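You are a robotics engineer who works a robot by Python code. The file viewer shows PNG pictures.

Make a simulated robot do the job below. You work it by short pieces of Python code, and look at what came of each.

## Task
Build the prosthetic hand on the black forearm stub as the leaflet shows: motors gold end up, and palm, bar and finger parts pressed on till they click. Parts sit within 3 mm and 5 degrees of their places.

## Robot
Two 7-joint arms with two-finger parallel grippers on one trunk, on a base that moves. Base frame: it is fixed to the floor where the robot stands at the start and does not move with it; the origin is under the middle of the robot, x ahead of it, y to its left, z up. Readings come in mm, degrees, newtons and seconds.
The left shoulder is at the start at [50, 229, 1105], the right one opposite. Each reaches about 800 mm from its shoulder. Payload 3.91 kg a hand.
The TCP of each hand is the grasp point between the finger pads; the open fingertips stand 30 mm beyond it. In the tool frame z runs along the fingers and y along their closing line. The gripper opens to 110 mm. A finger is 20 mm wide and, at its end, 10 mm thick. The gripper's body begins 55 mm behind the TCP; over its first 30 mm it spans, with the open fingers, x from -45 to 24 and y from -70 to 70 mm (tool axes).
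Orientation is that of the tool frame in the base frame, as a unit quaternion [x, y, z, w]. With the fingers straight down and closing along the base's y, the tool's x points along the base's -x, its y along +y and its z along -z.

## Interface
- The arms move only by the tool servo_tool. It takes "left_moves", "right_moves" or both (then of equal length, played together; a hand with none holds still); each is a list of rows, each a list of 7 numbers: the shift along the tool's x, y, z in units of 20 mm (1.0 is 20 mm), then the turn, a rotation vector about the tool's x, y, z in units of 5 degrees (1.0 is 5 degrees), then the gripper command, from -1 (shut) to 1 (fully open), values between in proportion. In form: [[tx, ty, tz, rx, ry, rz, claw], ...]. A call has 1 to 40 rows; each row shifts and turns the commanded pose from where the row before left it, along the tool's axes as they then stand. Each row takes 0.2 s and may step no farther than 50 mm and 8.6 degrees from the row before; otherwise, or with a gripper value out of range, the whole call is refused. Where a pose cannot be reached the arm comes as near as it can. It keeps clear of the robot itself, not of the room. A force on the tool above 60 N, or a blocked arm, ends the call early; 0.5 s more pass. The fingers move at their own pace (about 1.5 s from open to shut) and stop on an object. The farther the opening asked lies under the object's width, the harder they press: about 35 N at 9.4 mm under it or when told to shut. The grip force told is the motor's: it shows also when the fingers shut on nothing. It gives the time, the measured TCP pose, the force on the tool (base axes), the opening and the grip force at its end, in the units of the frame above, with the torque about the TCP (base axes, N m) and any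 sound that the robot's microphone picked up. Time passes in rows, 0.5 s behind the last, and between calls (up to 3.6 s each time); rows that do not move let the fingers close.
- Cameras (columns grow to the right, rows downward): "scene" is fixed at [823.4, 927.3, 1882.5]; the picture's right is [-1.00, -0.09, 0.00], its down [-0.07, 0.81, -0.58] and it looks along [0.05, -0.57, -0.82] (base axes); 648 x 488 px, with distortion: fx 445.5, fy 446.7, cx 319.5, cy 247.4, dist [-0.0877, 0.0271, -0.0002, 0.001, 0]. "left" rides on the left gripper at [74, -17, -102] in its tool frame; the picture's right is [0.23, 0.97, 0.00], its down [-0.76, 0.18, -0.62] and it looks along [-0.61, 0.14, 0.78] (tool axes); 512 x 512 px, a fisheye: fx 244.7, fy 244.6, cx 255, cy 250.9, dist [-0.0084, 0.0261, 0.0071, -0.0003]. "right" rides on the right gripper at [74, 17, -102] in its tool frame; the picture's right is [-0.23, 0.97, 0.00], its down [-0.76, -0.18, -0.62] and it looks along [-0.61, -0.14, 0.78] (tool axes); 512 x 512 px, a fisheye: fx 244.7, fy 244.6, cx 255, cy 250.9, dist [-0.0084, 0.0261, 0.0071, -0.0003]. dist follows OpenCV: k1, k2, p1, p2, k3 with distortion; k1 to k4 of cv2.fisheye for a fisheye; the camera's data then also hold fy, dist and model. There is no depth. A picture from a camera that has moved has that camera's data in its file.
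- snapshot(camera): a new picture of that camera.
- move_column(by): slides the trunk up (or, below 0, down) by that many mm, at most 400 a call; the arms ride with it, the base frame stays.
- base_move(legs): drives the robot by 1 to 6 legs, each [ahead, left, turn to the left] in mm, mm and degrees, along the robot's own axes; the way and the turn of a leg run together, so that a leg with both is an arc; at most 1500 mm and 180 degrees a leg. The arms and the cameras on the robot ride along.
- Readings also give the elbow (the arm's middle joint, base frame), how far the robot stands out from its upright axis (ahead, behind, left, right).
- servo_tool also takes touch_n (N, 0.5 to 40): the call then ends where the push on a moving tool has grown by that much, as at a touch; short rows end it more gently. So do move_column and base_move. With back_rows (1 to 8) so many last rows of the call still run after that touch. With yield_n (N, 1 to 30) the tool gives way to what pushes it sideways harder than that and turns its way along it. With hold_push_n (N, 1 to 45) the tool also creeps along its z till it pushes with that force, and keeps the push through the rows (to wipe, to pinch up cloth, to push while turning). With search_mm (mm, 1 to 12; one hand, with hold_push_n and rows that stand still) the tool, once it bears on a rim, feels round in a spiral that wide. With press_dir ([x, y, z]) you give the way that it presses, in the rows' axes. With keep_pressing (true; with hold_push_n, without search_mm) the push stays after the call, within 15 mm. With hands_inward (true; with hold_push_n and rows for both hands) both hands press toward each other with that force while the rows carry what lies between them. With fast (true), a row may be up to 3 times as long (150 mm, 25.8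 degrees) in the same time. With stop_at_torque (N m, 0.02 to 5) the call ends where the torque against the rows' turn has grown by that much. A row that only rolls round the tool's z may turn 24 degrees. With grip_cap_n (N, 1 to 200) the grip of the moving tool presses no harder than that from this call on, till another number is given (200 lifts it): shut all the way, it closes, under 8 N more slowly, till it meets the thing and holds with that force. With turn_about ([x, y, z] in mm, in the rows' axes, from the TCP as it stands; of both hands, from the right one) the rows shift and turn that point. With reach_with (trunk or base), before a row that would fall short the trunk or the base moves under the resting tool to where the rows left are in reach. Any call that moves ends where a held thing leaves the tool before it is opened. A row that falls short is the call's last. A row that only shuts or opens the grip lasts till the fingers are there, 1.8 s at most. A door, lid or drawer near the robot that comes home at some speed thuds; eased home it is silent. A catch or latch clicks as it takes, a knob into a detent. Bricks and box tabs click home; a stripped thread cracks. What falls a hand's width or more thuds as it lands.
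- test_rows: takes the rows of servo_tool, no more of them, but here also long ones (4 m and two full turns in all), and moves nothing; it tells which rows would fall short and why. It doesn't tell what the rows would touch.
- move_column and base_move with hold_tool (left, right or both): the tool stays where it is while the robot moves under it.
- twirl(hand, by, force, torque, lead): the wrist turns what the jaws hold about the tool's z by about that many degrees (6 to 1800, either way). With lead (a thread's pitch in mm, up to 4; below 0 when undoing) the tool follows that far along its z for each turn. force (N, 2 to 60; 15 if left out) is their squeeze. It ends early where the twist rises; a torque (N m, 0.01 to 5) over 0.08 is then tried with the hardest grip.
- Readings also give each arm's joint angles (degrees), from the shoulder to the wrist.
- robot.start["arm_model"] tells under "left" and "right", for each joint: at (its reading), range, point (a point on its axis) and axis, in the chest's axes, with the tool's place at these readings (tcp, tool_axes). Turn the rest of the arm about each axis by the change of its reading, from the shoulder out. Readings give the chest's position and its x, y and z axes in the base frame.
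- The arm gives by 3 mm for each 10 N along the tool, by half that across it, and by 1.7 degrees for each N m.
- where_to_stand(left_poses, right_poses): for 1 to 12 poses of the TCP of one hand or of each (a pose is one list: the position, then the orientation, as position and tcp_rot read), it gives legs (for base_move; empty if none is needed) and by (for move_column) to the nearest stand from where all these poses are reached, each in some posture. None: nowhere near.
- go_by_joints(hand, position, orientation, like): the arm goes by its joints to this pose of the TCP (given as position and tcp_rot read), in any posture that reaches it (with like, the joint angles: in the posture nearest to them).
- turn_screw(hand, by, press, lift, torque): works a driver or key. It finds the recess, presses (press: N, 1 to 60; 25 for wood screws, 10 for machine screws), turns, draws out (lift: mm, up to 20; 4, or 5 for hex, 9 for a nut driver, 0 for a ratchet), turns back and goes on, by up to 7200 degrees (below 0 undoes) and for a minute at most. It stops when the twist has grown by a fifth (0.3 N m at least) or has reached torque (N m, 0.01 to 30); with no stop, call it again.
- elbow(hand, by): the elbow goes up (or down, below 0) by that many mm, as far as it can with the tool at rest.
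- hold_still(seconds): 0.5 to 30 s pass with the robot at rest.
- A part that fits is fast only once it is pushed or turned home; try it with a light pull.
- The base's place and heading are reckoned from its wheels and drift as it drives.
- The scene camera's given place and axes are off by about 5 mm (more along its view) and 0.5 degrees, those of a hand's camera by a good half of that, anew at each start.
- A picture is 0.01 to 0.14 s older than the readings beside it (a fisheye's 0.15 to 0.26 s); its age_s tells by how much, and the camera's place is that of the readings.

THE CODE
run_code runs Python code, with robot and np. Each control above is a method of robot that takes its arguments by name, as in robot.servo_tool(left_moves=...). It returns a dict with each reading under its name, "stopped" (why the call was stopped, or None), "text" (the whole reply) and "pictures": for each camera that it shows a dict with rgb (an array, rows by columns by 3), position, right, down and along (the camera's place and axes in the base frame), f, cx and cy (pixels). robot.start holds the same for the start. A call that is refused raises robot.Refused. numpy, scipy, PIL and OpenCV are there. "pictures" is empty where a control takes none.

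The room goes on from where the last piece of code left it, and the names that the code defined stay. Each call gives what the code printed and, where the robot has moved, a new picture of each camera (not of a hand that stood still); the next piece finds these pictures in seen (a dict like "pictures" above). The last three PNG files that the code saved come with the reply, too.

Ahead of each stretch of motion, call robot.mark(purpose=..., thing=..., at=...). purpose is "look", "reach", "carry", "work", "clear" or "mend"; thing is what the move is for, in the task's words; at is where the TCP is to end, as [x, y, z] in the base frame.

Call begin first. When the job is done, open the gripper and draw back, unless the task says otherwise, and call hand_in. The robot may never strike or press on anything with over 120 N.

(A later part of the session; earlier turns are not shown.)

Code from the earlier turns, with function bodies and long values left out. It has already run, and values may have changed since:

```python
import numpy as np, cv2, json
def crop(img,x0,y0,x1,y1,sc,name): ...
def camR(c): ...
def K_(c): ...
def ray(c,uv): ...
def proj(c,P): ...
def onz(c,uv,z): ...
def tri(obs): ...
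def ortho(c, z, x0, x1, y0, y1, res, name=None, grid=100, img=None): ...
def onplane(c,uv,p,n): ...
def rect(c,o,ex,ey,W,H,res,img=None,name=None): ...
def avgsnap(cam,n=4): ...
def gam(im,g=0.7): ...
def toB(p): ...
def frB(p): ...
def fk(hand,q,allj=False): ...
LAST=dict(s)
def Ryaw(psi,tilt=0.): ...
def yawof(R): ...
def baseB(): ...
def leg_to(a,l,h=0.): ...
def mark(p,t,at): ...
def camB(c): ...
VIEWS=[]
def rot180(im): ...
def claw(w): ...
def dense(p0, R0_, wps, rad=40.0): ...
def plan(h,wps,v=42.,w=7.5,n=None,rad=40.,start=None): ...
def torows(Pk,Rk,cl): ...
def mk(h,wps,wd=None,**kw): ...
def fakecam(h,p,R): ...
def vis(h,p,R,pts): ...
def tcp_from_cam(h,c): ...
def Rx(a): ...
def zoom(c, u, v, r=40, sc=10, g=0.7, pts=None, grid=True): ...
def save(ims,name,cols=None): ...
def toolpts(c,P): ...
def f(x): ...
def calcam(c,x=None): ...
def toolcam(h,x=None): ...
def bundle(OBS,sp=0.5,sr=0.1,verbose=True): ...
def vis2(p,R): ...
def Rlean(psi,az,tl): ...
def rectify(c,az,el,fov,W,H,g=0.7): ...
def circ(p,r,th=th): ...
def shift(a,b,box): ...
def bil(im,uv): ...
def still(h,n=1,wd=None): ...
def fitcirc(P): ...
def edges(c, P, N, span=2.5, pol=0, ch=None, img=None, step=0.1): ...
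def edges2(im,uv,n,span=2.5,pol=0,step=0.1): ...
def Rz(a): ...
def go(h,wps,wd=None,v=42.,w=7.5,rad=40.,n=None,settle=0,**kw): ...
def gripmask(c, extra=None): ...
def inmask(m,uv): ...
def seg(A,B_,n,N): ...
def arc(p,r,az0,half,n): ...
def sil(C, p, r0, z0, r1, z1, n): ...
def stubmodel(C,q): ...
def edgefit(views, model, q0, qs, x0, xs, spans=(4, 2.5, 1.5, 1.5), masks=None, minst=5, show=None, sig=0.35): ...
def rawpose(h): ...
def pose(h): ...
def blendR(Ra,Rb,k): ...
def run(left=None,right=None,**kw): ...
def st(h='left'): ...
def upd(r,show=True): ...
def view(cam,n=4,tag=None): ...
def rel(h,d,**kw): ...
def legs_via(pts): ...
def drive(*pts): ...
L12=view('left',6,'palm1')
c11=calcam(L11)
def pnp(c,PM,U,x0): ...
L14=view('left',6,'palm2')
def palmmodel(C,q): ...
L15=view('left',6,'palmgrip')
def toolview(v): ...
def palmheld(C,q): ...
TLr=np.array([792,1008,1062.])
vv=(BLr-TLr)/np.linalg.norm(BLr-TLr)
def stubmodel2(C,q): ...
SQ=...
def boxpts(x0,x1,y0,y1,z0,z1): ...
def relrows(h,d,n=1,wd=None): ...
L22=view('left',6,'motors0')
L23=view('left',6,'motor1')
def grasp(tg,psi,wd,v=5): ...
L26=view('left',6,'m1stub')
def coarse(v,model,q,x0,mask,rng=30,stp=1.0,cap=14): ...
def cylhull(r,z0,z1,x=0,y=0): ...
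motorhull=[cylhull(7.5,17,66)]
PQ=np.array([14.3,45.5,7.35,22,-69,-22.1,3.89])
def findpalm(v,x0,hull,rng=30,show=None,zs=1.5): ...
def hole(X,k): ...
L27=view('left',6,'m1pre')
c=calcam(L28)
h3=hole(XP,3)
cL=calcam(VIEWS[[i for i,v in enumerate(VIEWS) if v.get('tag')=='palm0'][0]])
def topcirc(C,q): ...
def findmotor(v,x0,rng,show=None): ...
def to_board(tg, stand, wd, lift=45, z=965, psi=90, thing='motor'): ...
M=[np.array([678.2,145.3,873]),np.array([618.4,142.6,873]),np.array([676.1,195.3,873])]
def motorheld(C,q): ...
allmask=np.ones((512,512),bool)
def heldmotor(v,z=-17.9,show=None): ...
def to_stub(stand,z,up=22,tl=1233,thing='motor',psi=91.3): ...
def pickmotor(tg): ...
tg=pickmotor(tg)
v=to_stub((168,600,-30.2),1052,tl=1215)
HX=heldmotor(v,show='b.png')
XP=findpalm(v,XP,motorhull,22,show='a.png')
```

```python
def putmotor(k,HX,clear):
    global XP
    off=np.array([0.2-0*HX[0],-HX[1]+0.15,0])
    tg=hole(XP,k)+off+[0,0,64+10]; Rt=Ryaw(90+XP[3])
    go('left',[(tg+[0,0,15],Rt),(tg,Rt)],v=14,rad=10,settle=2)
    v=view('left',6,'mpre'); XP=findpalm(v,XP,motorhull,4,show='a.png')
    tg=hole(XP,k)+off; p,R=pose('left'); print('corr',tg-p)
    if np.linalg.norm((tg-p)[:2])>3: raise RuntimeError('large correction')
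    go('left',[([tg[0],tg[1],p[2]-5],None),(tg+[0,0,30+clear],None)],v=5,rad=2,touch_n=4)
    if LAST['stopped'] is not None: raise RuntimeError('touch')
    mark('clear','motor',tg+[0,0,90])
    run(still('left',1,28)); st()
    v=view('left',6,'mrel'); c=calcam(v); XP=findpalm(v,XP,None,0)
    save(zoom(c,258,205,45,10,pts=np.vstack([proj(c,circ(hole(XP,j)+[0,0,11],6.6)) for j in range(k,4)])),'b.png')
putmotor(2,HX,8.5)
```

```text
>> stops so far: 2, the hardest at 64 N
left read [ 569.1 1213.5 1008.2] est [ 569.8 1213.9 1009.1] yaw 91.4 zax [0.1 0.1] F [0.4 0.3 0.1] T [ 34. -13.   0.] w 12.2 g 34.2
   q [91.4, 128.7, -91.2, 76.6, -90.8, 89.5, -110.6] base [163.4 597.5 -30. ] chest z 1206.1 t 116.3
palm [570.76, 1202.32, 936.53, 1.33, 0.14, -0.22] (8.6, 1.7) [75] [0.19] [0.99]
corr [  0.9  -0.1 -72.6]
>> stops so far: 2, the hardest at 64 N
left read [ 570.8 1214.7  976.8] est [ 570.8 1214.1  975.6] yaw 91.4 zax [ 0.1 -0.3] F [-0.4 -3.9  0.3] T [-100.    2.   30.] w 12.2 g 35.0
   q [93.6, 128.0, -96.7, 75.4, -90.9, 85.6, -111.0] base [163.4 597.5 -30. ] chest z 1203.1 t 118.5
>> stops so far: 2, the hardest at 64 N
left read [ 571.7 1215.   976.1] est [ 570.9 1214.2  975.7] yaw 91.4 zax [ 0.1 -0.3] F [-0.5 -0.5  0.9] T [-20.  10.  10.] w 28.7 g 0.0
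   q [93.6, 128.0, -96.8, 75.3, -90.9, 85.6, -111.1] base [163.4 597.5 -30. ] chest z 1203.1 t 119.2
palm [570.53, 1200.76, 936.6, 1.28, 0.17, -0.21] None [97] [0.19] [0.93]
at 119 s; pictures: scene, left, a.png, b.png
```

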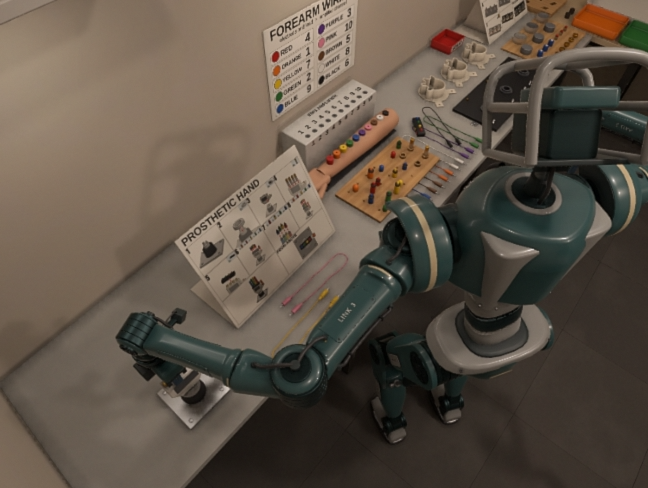

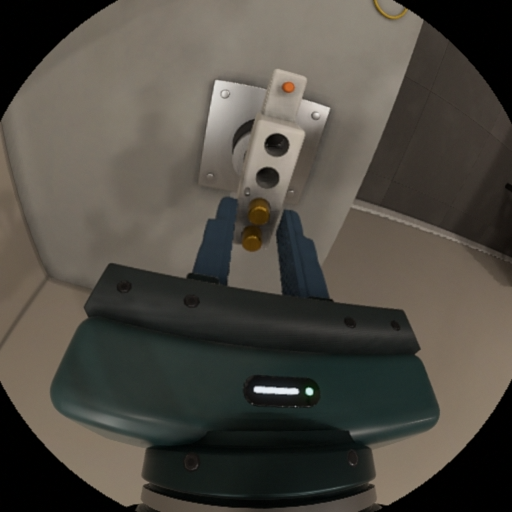

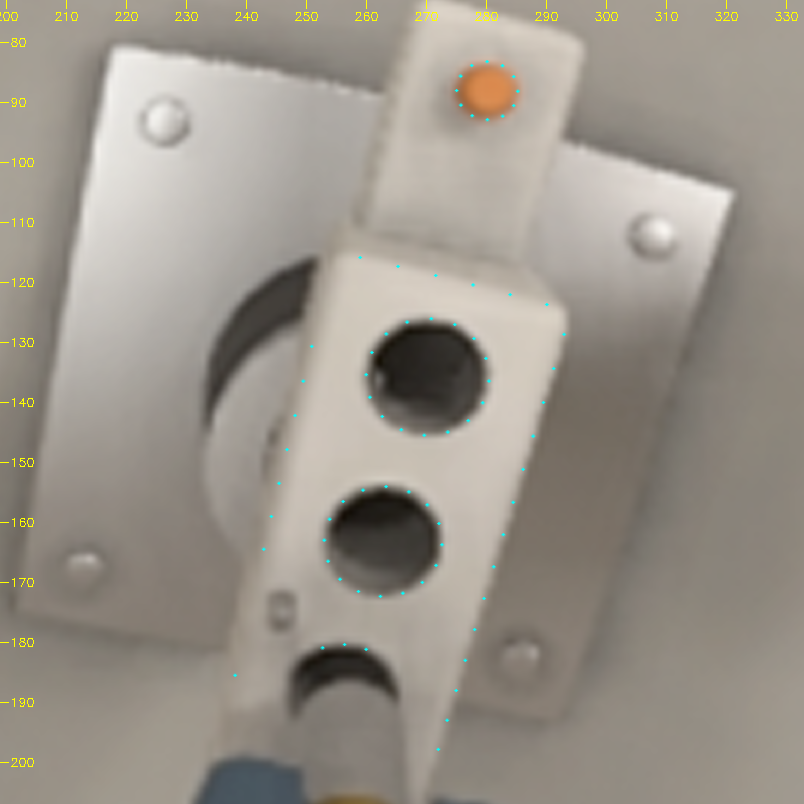

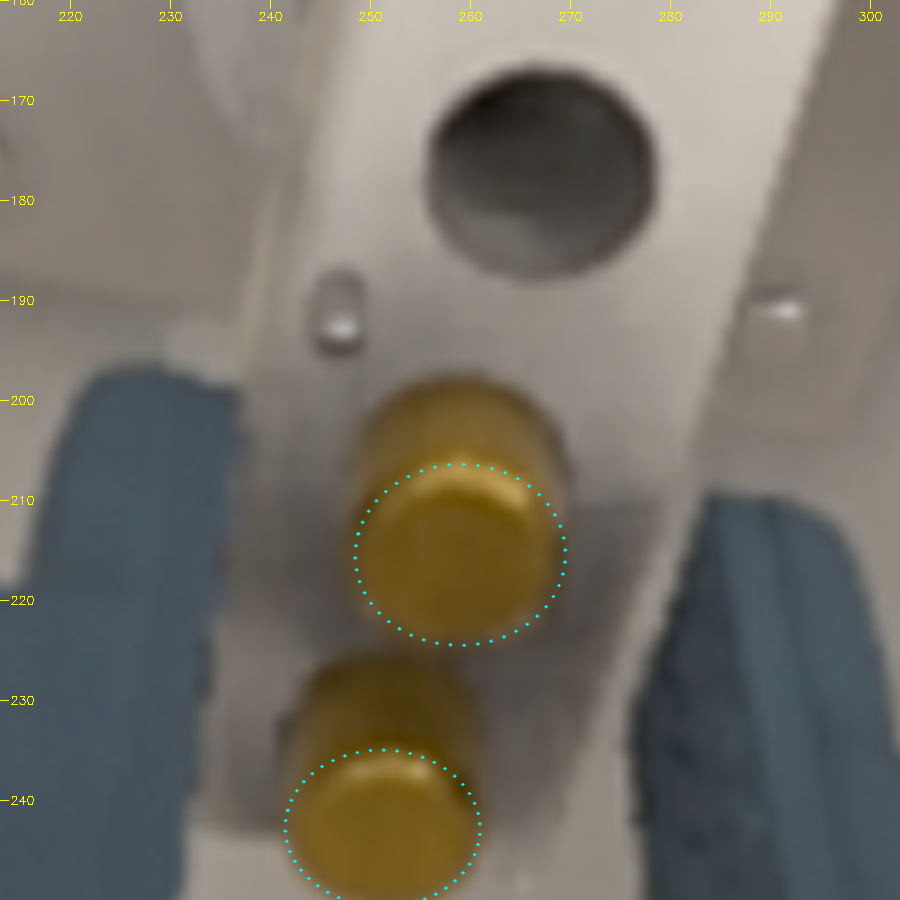

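```python
v=to_board(M[1]+[0,3,0],(168,365,-30.2),30)
tg=findmotor(v,M[1]+[0,3,0],18,'c.png')
tg=pickmotor(tg)
v=to_stub((168,575,-30.2),1052,tl=1193)
HX=heldmotor(v,show='b.png')
XP=findpalm(v,XP,motorhull,18,show='a.png')
```

```text
>> stops so far: 2, the hardest at 64 N
left read [612.3 377.3 964.1] est [613.3 377.8 964.7] yaw 90.0 zax [ 0.  -0.2] F [ 0.3 -0.   0.1] T [ -2. -14.   0.] w 30.7 g 0.0
   q [83.4, 15.8, -90.4, 80.4, -95.8, 86.6, 4.9] base [163.4 597.5 -30. ] chest z 1207.8 t 124.2
>> stops so far: 2, the hardest at 64 N
drive [[120.5, -198.8, -0.2]] -> [168.6 373.4 -30.4] [574.0, 295.0, 353.0, 602.0]
left read [617.9 146.5 964.3] est [617.9 146.5 964.3] yaw 89.9 zax [-0.2 -0. ] F [-0.4 -0.9 -1. ] T [ 14.  -2. -20.] w 30.7 g 0.0
   q [83.5, 15.8, -90.4, 80.4, -95.7, 86.8, 4.8] base [168.6 373.4 -30.4] chest z 1207.7 t 126.6
motor [621.07, 148.28, 855.2] r 6.65 (9.5, 7.9) [24] [0.24] [0.96]
>> stops so far: 2, the hardest at 64 N
left read [619.5 148.3 900.3] est [620.5 148.3 900.1] yaw 90.4 zax [-0.2 -0. ] F [-0.4  0.4  0.6] T [-13.  52.  10.] w 30.7 g 0.1
   q [77.6, 14.8, -93.6, 76.7, -100.0, 80.7, 3.6] base [168.5 373.1 -30.4] chest z 1207.7 t 128.3
motor [621.05, 147.47, 855.2] r 5.83 (9.8, 3.6) [23] [0.2] [0.83]
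>> stops so far: 2, the hardest at 64 N
left read [620.8 147.7 872.9] est [621.  147.3 873.1] yaw 90.4 zax [-0.2 -0. ] F [ 0.3 -0.4  0.3] T [ -9.  30. -30.] w 27.8 g 0.1
   q [75.1, 13.7, -94.8, 73.8, -101.6, 78.1, 2.4] base [168.5 373.1 -30.4] chest z 1207.7 t 130.2
>> stops so far: 2, the hardest at 64 N
left read [621.  147.3 872.8] est [621.  147.3 873.1] yaw 90.3 zax [-0.2 -0. ] F [-0.   0.4 -0.2] T [ 16.  12. -10.] w 12.6 g 35.4
   q [75.1, 13.6, -94.8, 73.7, -101.6, 78.1, 2.4] base [168.5 373.1 -30.4] chest z 1207.7 t 131.0
>> stops so far: 2, the hardest at 64 N
left read [ 571.6  990.8 1055. ] est [ 571.3  991.  1053. ] yaw 91.2 zax [0.1 0.1] F [-0.5 -0.3  0.3] T [ -6.   8. -20.] w 12.6 g 35.4
   q [88.7, 128.3, -83.4, 74.3, -90.9, 95.6, -112.6] base [168.5 373.1 -30.4] chest z 1208.0 t 137.1
>> stops so far: 2, the hardest at 64 N
drive [[-102.3, 174.0, 0.2]] -> [172.4 571.2 -30. ] [348.0, 295.0, 787.0, 602.0]
left read [ 569.5 1193.6 1054.3] est [ 569.5 1193.6 1054.3] yaw 91.3 zax [0.  0.3] F [-0.2 -0.   0. ] T [  8.   6. -10.] w 12.6 g 35.1
   q [88.7, 128.2, -83.4, 74.4, -90.9, 95.6, -112.5] base [172.4 571.2 -30. ] chest z 1209.2 t 139.3
held [-0.11, 0.83, -17.17, 0.0, -0.41, -0.12] [35] [0.32] [0.94]
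palm [570.57, 1200.14, 938.09, 1.55, 0.17, -0.26] (8.8, 5.7) [81] [0.2] [0.94]
at 139 s; pictures: scene, right, left, c.png, b.png, a.png
```

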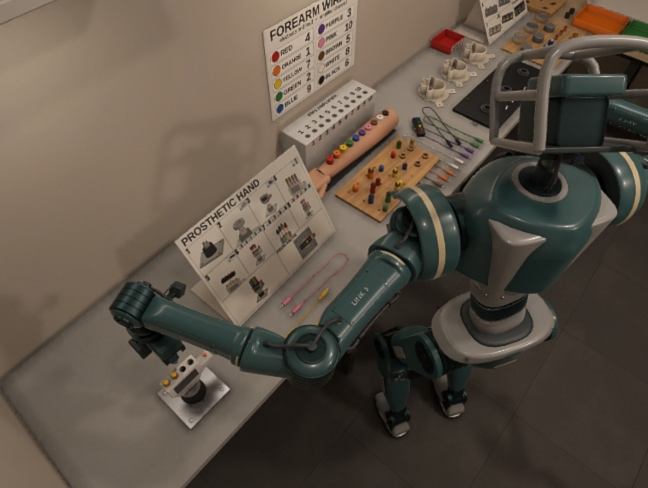

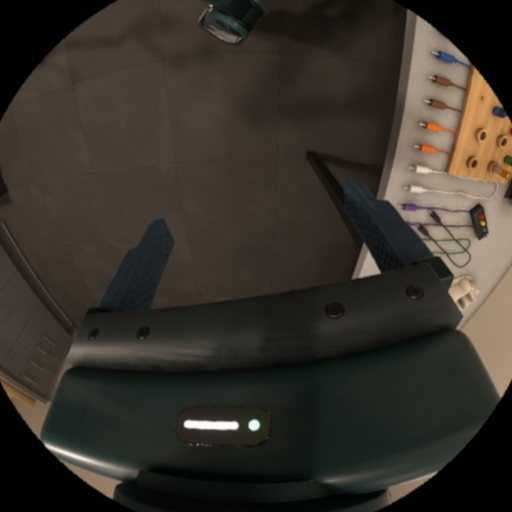

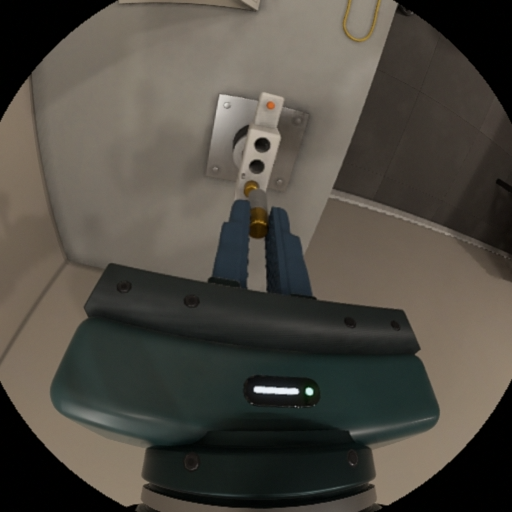

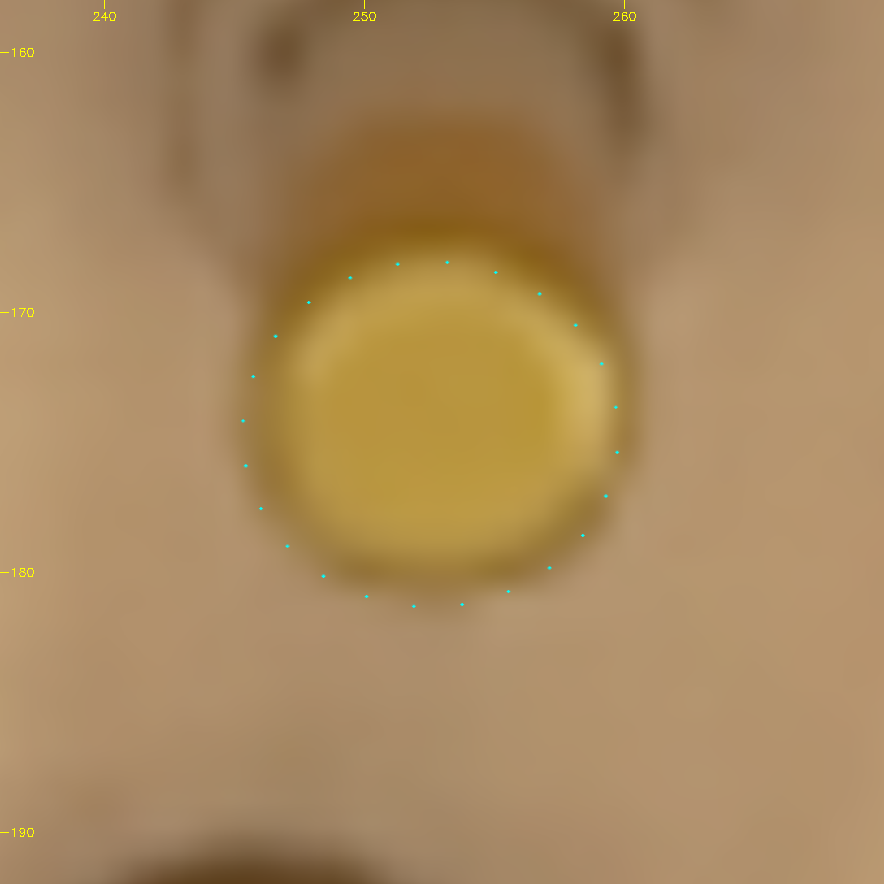

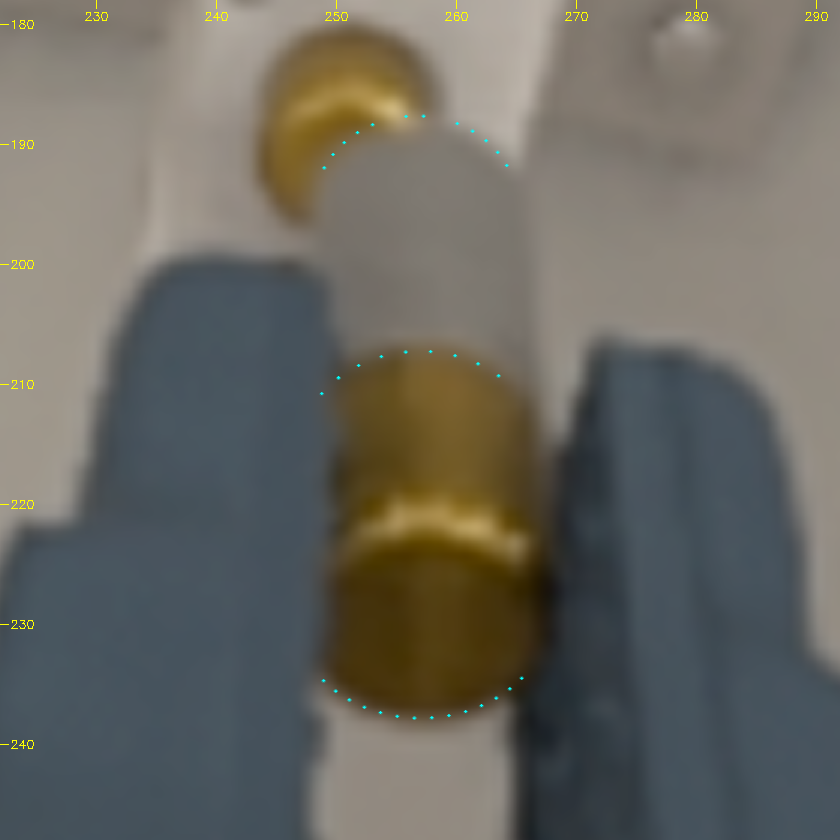

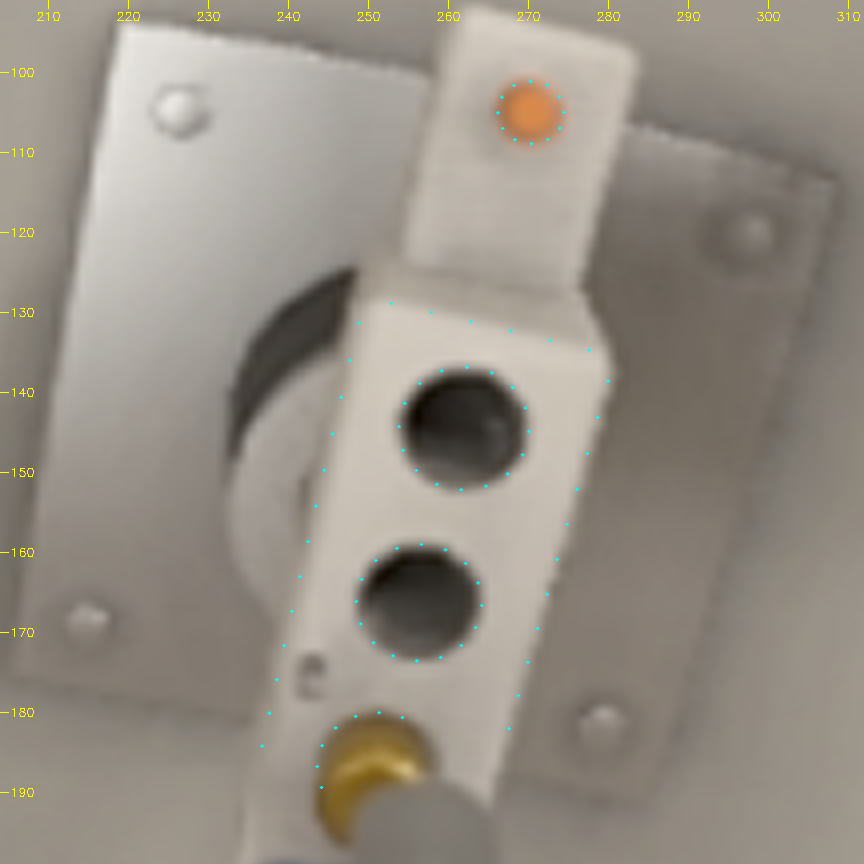

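```python
putmotor(1,HX+[0,0.3,0,0,0,0],8.5)
```

```text
>> stops so far: 2, the hardest at 64 N
left read [ 570.5 1188.4 1011.5] est [ 570.9 1188.3 1011.9] yaw 91.3 zax [0.1 0.1] F [ 0.1 -0.1 -0.8] T [ 10.  20. -10.] w 12.6 g 35.2
   q [91.1, 128.9, -91.1, 76.4, -90.8, 89.6, -111.1] base [172.4 571.6 -30. ] chest z 1209.3 t 140.8
palm [570.57, 1201.99, 936.83, 1.87, 0.19, -0.27] (5.2, 1.6) [49] [0.23] [0.94]
corr [  0.2   1.8 -75.1]
>> stops so far: 2, the hardest at 64 N
left read [ 570.5 1191.8  976.3] est [ 570.9 1190.6  975.7] yaw 91.3 zax [0.1 0.2] F [0.1 1.1 3.1] T [ 81. -28.  20.] w 12.6 g 34.9
   q [93.6, 128.4, -97.3, 75.1, -91.1, 84.9, -111.7] base [172.4 571.6 -30. ] chest z 1205.5 t 142.9
>> stops so far: 2, the hardest at 64 N
left read [ 572.  1191.3  973.6] est [ 571.  1190.7  975.5] yaw 91.2 zax [-0.3  0. ] F [ 0.  -0.2 -0.5] T [ 26. -19.  20.] w 28.8 g 0.0
   q [93.7, 128.1, -97.7, 74.6, -90.9, 85.0, -111.9] base [172.4 571.6 -30. ] chest z 1205.4 t 143.7
palm [569.76, 1202.21, 938.13, 1.62, 0.07, -0.32] None [82] [0.24] [0.79]
at 144 s; pictures: scene, left, a.png, b.png
```

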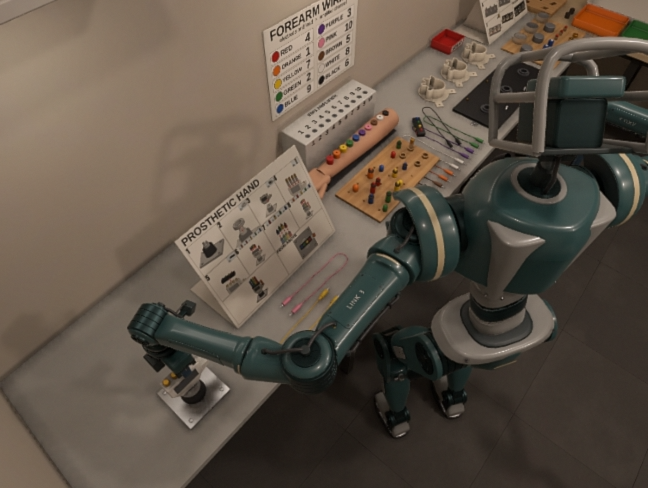

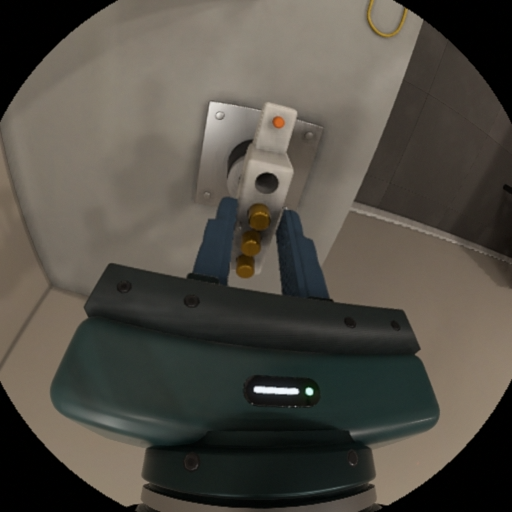

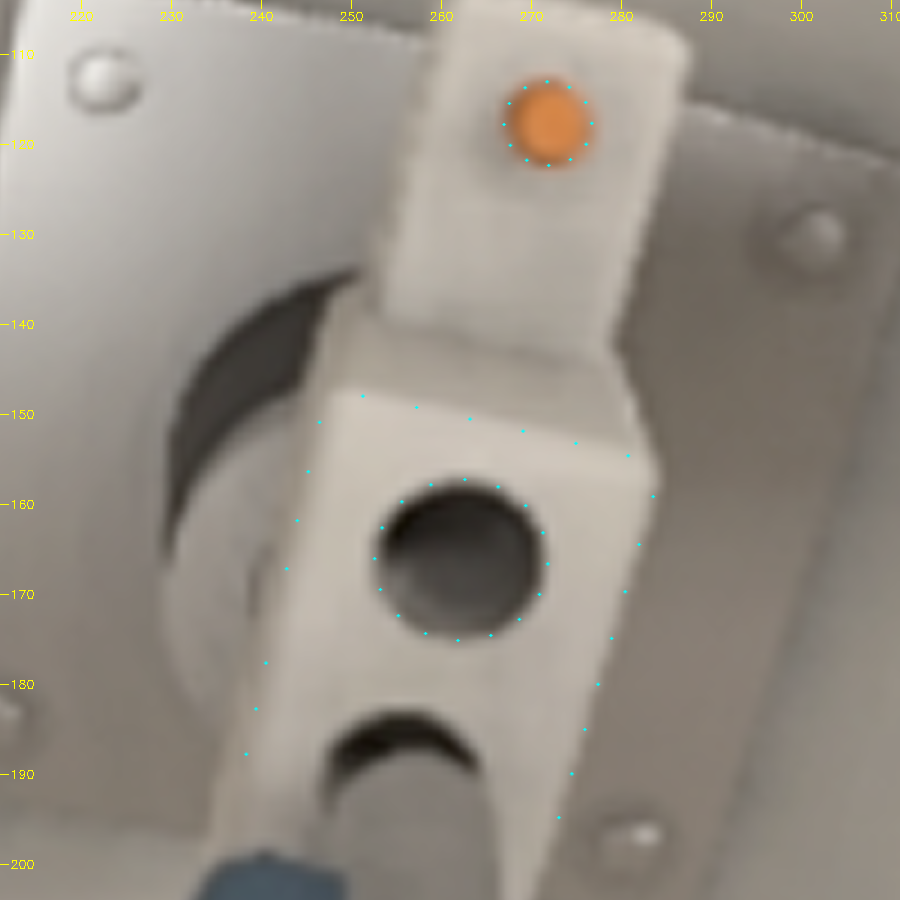

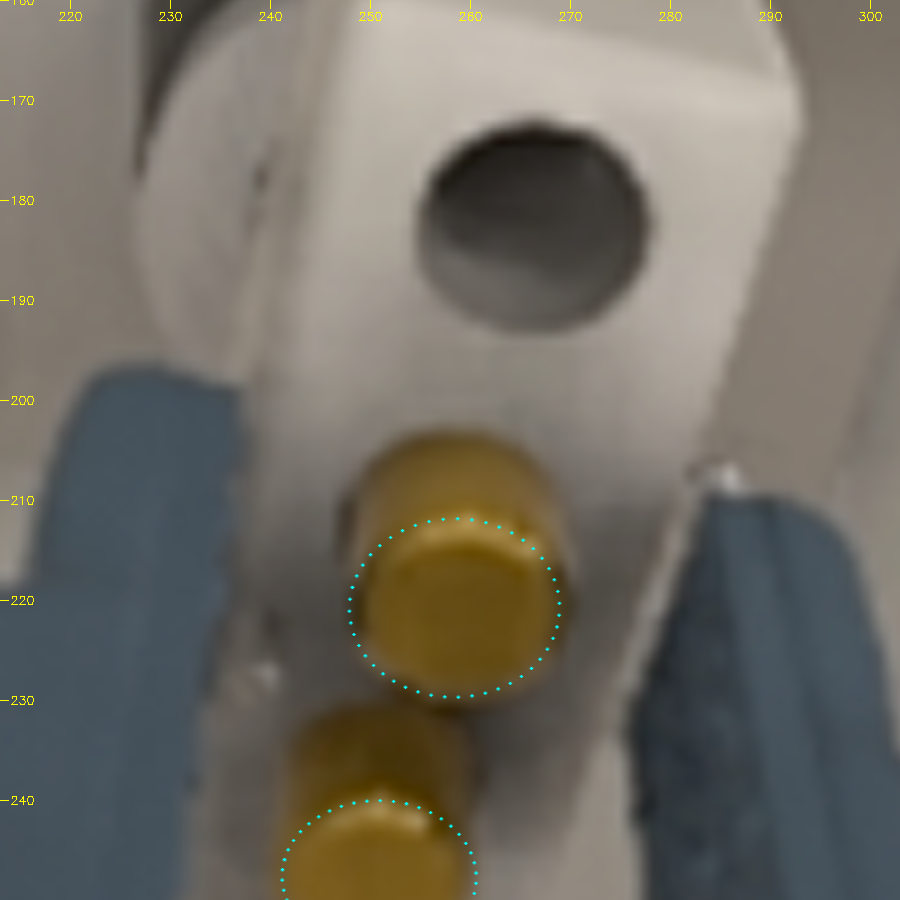

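```python
tg0=M[0]+[2.6,5,0]
v=to_board(tg0,(168,345,-30.2),30)
VB1=v
tg=findmotor(v,tg0,18,'c.png')
tg=pickmotor(tg)
v=to_stub((168,560,-30.2),1052,tl=1172)
HX=heldmotor(v,show='b.png')
def palmmodel2(C,q,filled=(1,2,3)):
    hx,hy,rh,pit,ty,tz,rt=q; E=[]
    E.append(seg([-hx,-hy+3,0],[-hx,hy-3,0],20,[-1,0,0])); E.append(seg([hx,-hy+3,0],[hx,hy-3,0],20,[1,0,0])); E.append(seg([-hx+3,-hy,0],[hx-3,-hy,0],8,[0,-1,0]))
    for k in range(4):
        y=(k-1.5)*pit
        if k not in filled: E.append(arc([0,y,0],rh,-np.pi/2,np.pi*15/16,20))
    E.append(arc([0,ty,tz],rt,0,np.pi*11/12,14)); return E
def asm(C,q):
    # palm-top frame; q = palm params(7) + plate offset (a,l,z)
    E=STATE_MODEL(C,q[:7]); o=np.array(q[7:10])
    Cs=C-o; hp,zp,rb,rt,zt,rr,zr,hb,rbolt=SQ; S_=[]
    S_+=[seg([-hp+3,-hp,zp],[-32,-hp,zp],7,[0,-1,0]),seg([32,-hp,zp],[hp-3,-hp,zp],7,[0,-1,0]),seg([hp,-hp+3,zp],[hp,hp-3,zp],24,[1,0,0]),seg([-hp,-hp+3,zp],[-hp,20,zp],16,[-1,0,0])]
    S_.append(arc([0,0,zp],rb,-0.55,0.45,8))
    for sx in(-1,1): S_.append(arc([sx*hb,-hb,zp+1],rbolt,0,np.pi*7/8,8))
    return E+[(P+o,N) for P,N in S_]
vs=[x for x in VIEWS if x.get('tag') in('palmdone','m1stub','m1pre','m1rel')]
STATE_MODEL=lambda C,q: palmmodel2(C,q,(3,))
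AQ,X,info=edgefit(vs,asm,np.r_[PQ,-0.4,-1.2,-136.5],[.3,.5,.2,.001,.5,1,.3,1,1,2],[[572.2,1201.1,936.3,1.1,0,0],[572.1,1199.9,937.5,1.6,0,0],[572.5,1200.8,937.5,1.4,0,0],[572.2,1200.3,936.2,1.3,0,0]],[3,3,1,1,.15,.15],masks=[gripmask(x,motorhull) for x in vs],spans=(2.5,1.5,1.5))
print(np.round(AQ,2).tolist(),np.round(X,2).tolist(),info['med'],info['inl'])
def findpalm(v,x0,hull,rng=30,show=None,zs=1.5):
    m=gripmask(v,hull); x,sc=coarse(v,asm,AQ,np.r_[x0[:4],0,0],m,rng) if rng else (np.r_[x0[:4],0,0],None)
    _,X,info=edgefit([v],asm,AQ,[1e-3]*len(AQ),[x],[3,3,zs,1.5,.2,.2],masks=[m],spans=(2.5,1.5,1.5),show=show)
    print('palm',np.round(X[0],2).tolist(),sc,info['n'],info['med'],info['inl']); return X[0]
STATE_MODEL=lambda C,q: palmmodel2(C,q,(1,2,3))
XP=findpalm(v,XP,motorhull,18,show='a.png')
```

```text
>> stops so far: 2, the hardest at 64 N
left read [682.7 374.8 965.2] est [684.3 376.1 965.1] yaw 90.1 zax [-0.3  0.3] F [ 0.  -1.1  0.3] T [14. -2. 20.] w 29.7 g 0.0
   q [83.9, 19.3, -90.7, 72.1, -94.4, 86.0, -6.8] base [172.4 571.6 -30. ] chest z 1210.5 t 148.7
>> stops so far: 2, the hardest at 64 N
drive [[109.8, -198.3, -0.2]] -> [164.6 337.2 -30. ] [619.0, 295.0, 376.0, 603.0]
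left read [675.7 143.8 963.9] est [675.7 143.8 963.9] yaw 90.2 zax [-0.4  0.3] F [-0.2 -0.1  0.8] T [16. 12. 30.] w 29.7 g 0.1
   q [83.9, 19.6, -90.7, 72.5, -94.5, 85.9, -6.7] base [164.6 337.2 -30. ] chest z 1210.6 t 151.0
motor [680.58, 144.56, 855.2] r 5.69 (11.6, 7.4) [24] [0.09] [1.0]
>> stops so far: 2, the hardest at 64 N
left read [681.1 145.7 900.1] est [680.8 145.  900. ] yaw 90.2 zax [-0.3  0.2] F [-0.2 -0.3 -0.2] T [ -5. -28. -10.] w 29.7 g 0.0
   q [78.1, 17.9, -93.1, 67.7, -97.9, 79.7, -9.1] base [164.7 337.7 -30. ] chest z 1210.5 t 152.6
motor [680.82, 148.22, 855.2] r 6.23 (11.9, 7.1) [22] [0.13] [0.77]
>> stops so far: 2, the hardest at 64 N
left read [680.1 149.5 873.2] est [680.6 148.4 873.2] yaw 90.2 zax [-0.3  0.2] F [-0.5 -0.8 -0.5] T [  9. -30.  30.] w 27.7 g 0.1
   q [75.6, 17.4, -94.0, 65.9, -99.2, 77.1, -9.8] base [164.7 337.7 -30. ] chest z 1210.5 t 154.7
>> stops so far: 2, the hardest at 64 N
left read [680.2 150.1 873.4] est [680.5 148.6 873.2] yaw 90.0 zax [ 0.  -0.2] F [-0.1  0.1  0.2] T [-29. -45.  30.] w 12.3 g 34.9
   q [75.7, 17.7, -94.0, 66.4, -99.4, 76.8, -9.6] base [164.7 337.7 -30. ] chest z 1210.5 t 155.5
>> stops so far: 2, the hardest at 64 N
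left read [ 566.2  950.8 1051.6] est [ 566.4  950.1 1051.9] yaw 91.0 zax [0.2 0.3] F [ 0.3  0.7 -0.2] T [-10. -20. -20.] w 12.3 g 35.2
   q [90.2, 128.5, -84.3, 77.3, -91.6, 95.6, -110.2] base [164.7 337.7 -30. ] chest z 1210.0 t 161.5
>> stops so far: 2, the hardest at 64 N
drive [[-108.6, 194.0, -0.2]] -> [167.2 566.  -30.1] [348.0, 295.0, 779.0, 603.0]
left read [ 569.2 1178.1 1051.8] est [ 569.2 1178.1 1051.8] yaw 91.2 zax [0.1 0.2] F [-0.1 -1.8 -0.1] T [42. -7.  0.] w 12.3 g 34.8
   q [90.2, 128.4, -84.3, 77.3, -91.5, 95.6, -110.2] base [167.2 566.  -30.1] chest z 1210.7 t 163.9
held [-0.05, 0.08, -17.55, -0.0, 0.04, -0.15] [38] [0.22] [0.92]
[14.24, 45.86, 7.31, 22.0, -68.88, -22.67, 4.0, 0.09, -0.94, -136.66] [[572.02, 1201.04, 936.59, 1.45, -0.15, 0.19], [572.11, 1199.88, 937.78, 1.73, 0.07, -0.0], [572.52, 1200.82, 937.58, 1.56, -0.06, -0.1], [572.15, 1200.44, 936.08, 1.5, -0.03, -0.02]] [0.13, 0.12, 0.11, 0.12] [0.96, 0.97, 0.98, 0.96]
palm [569.2, 1203.38, 937.27, 1.99, -0.06, 0.02] (8.6, 5.8) [126] [0.18] [0.94]
at 164 s; pictures: scene, right, left, c.png, b.png, a.png
```

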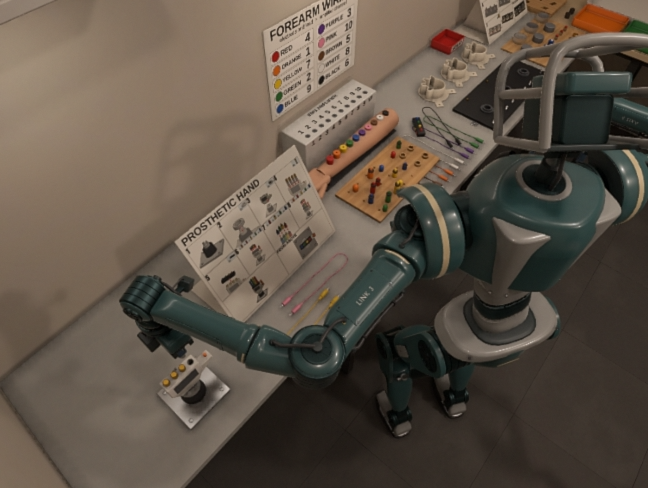

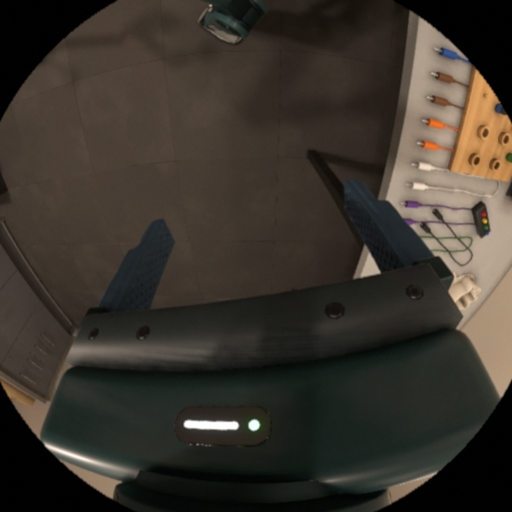

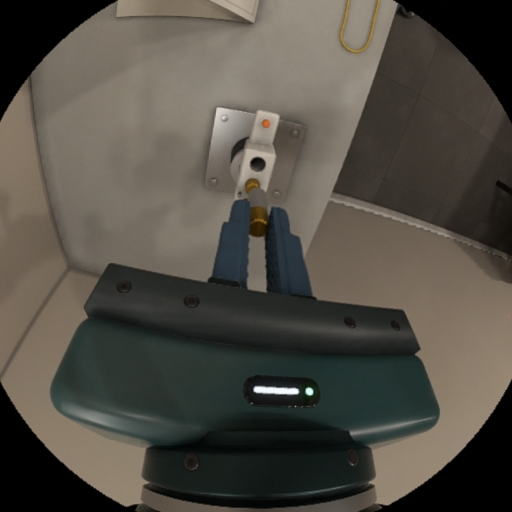

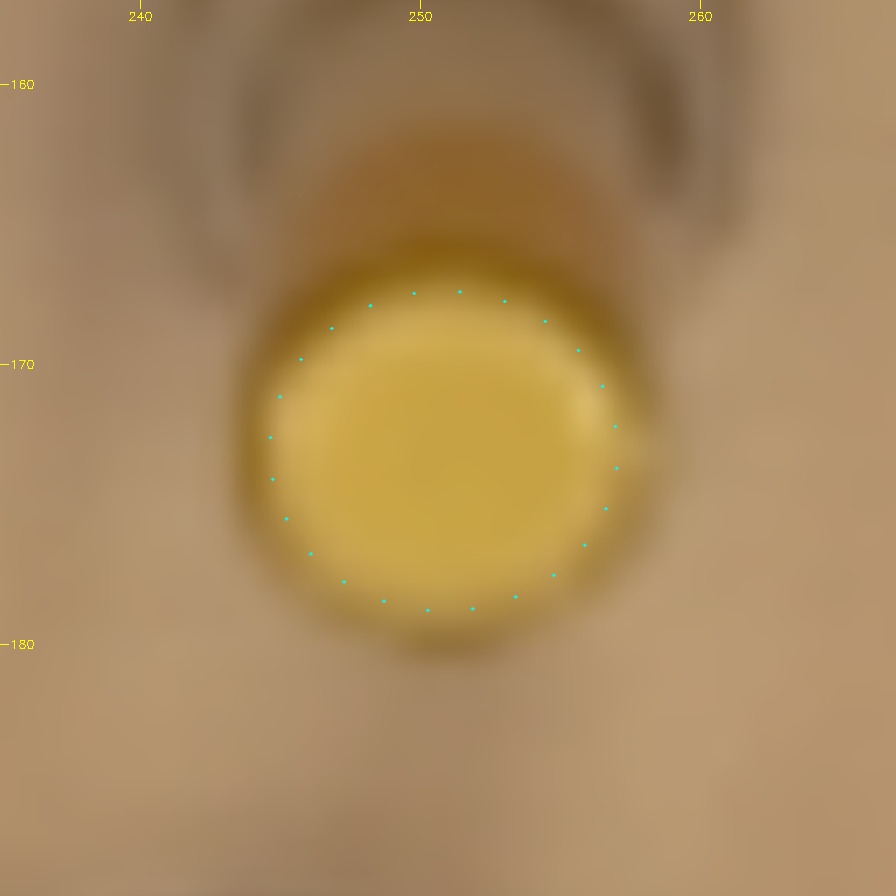

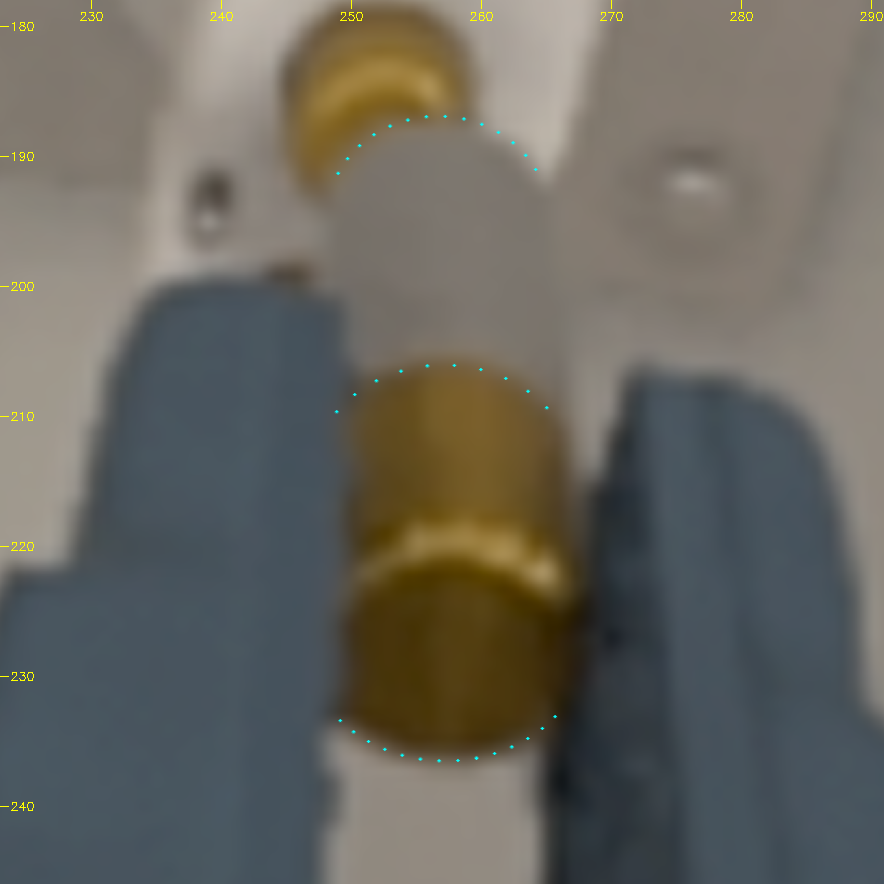

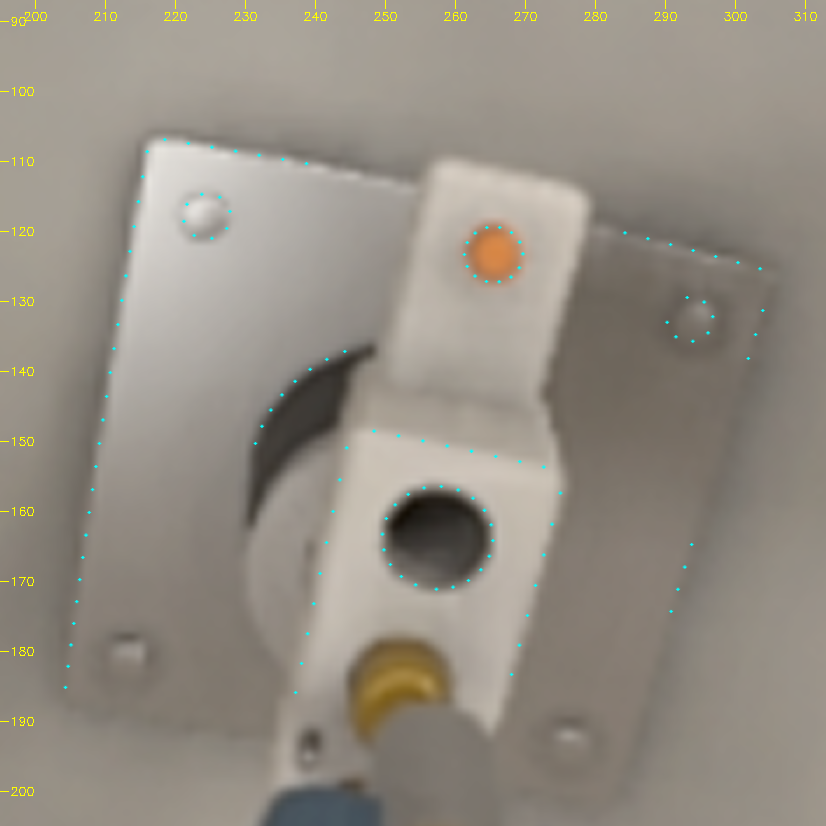

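```python
motorhull=[cylhull(6.0,17,62)]
putmotor(0,HX+[0,0.1,0,0,0,0],4.5)
```

```text
>> stops so far: 2, the hardest at 64 N
left read [ 570.9 1170.  1011.5] est [ 570.7 1170.2 1011.3] yaw 91.7 zax [0.1 0.1] F [-0.1 -0.9 -0.5] T [ -2. -14.   0.] w 12.3 g 35.0
   q [92.3, 129.1, -91.7, 79.7, -91.5, 89.7, -107.9] base [167.2 566.5 -30.1] chest z 1210.3 t 165.2
palm [569.38, 1204.8, 935.84, 2.29, -0.15, 0.03] (6.4, 2.6) [102] [0.19] [0.91]
corr [  0.2   1.6 -75.5]
>> stops so far: 2, the hardest at 64 N
left read [ 570.8 1171.8  969.8] est [ 570.9 1171.8  970.2] yaw 92.2 zax [-0.1  0.2] F [-0.4 -0.7  0.2] T [-67.  26. -20.] w 12.3 g 35.1
   q [94.6, 128.6, -98.8, 78.3, -91.9, 84.3, -108.0] base [167.2 566.5 -30.1] chest z 1208.5 t 167.5
>> stops so far: 2, the hardest at 64 N
left read [ 570.8 1171.8  969.8] est [ 570.9 1171.8  970.1] yaw 92.2 zax [-0.1  0.2] F [-0.1 -0.8  0.2] T [-16. -12.  20.] w 28.6 g 0.0
   q [94.7, 128.6, -98.8, 78.3, -91.9, 84.3, -108.0] base [167.2 566.5 -30.1] chest z 1208.5 t 168.3
palm [570.18, 1203.95, 937.3, 1.73, 0.1, 0.29] None [100] [0.29] [0.81]
at 168 s; pictures: scene, left, a.png, b.png
```

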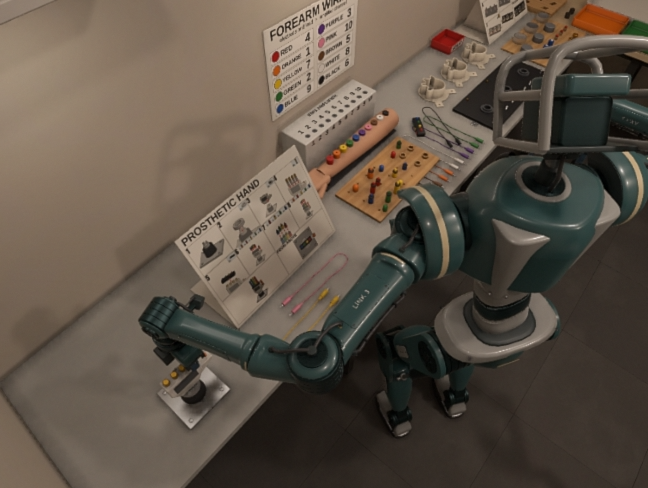

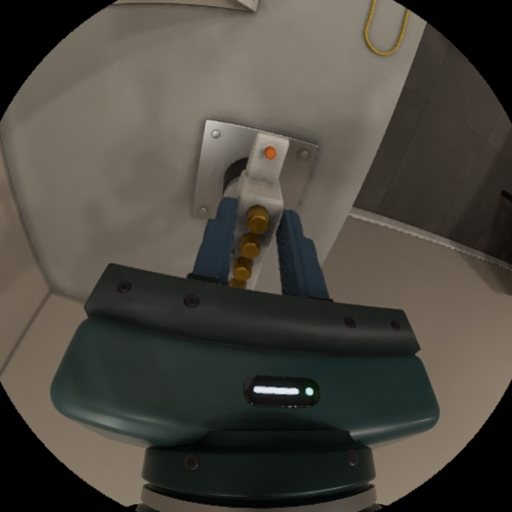

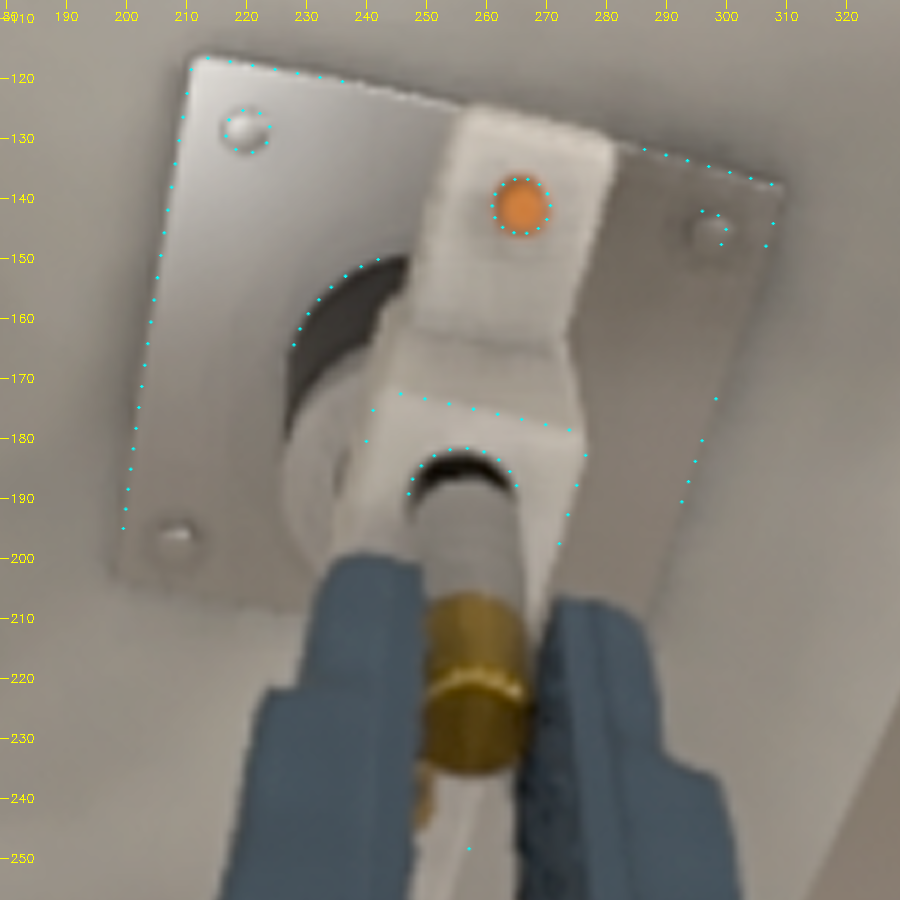

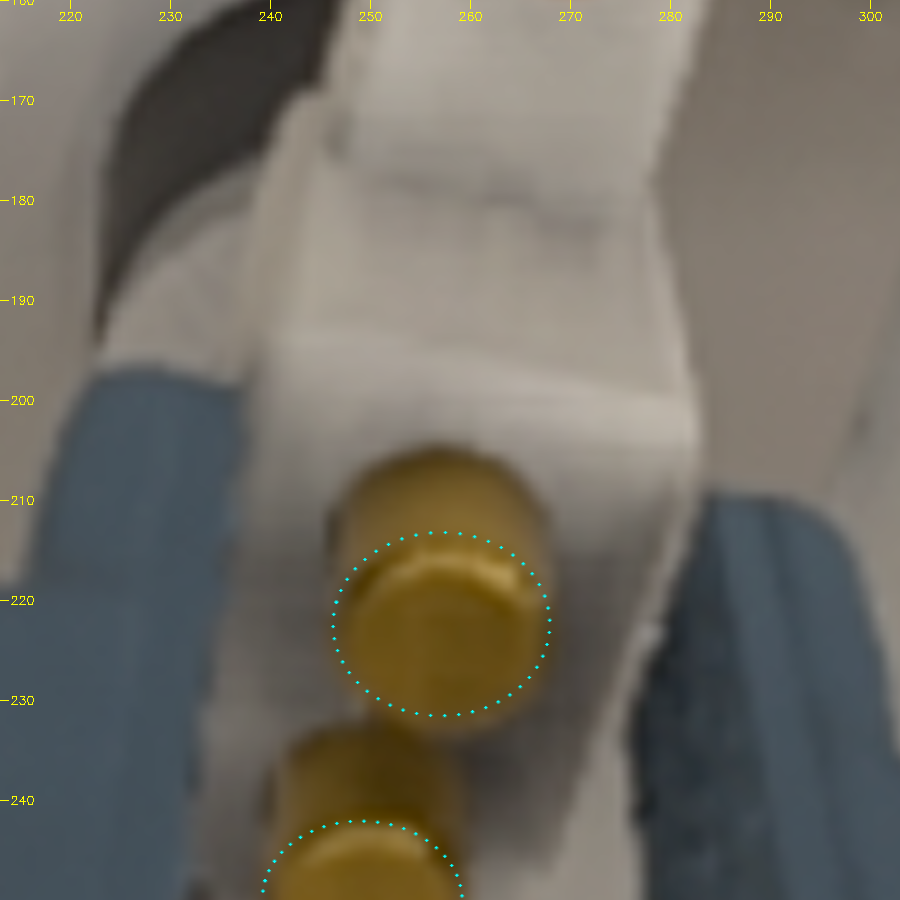

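```python
c12,c14,c15=calcam(L12),calcam(L14),calcam(L15)
save([zoom(c12,387,220,36,8,0.55),zoom(c14,388,262,36,8,0.55),zoom(calcam(VB1),*proj(calcam(VB1),[720,30,810]),36,8,0.55),zoom(c11,230,215,36,8,0.55)],'a.png',2)
```

```text
at 168 s; pictures: a.png
```

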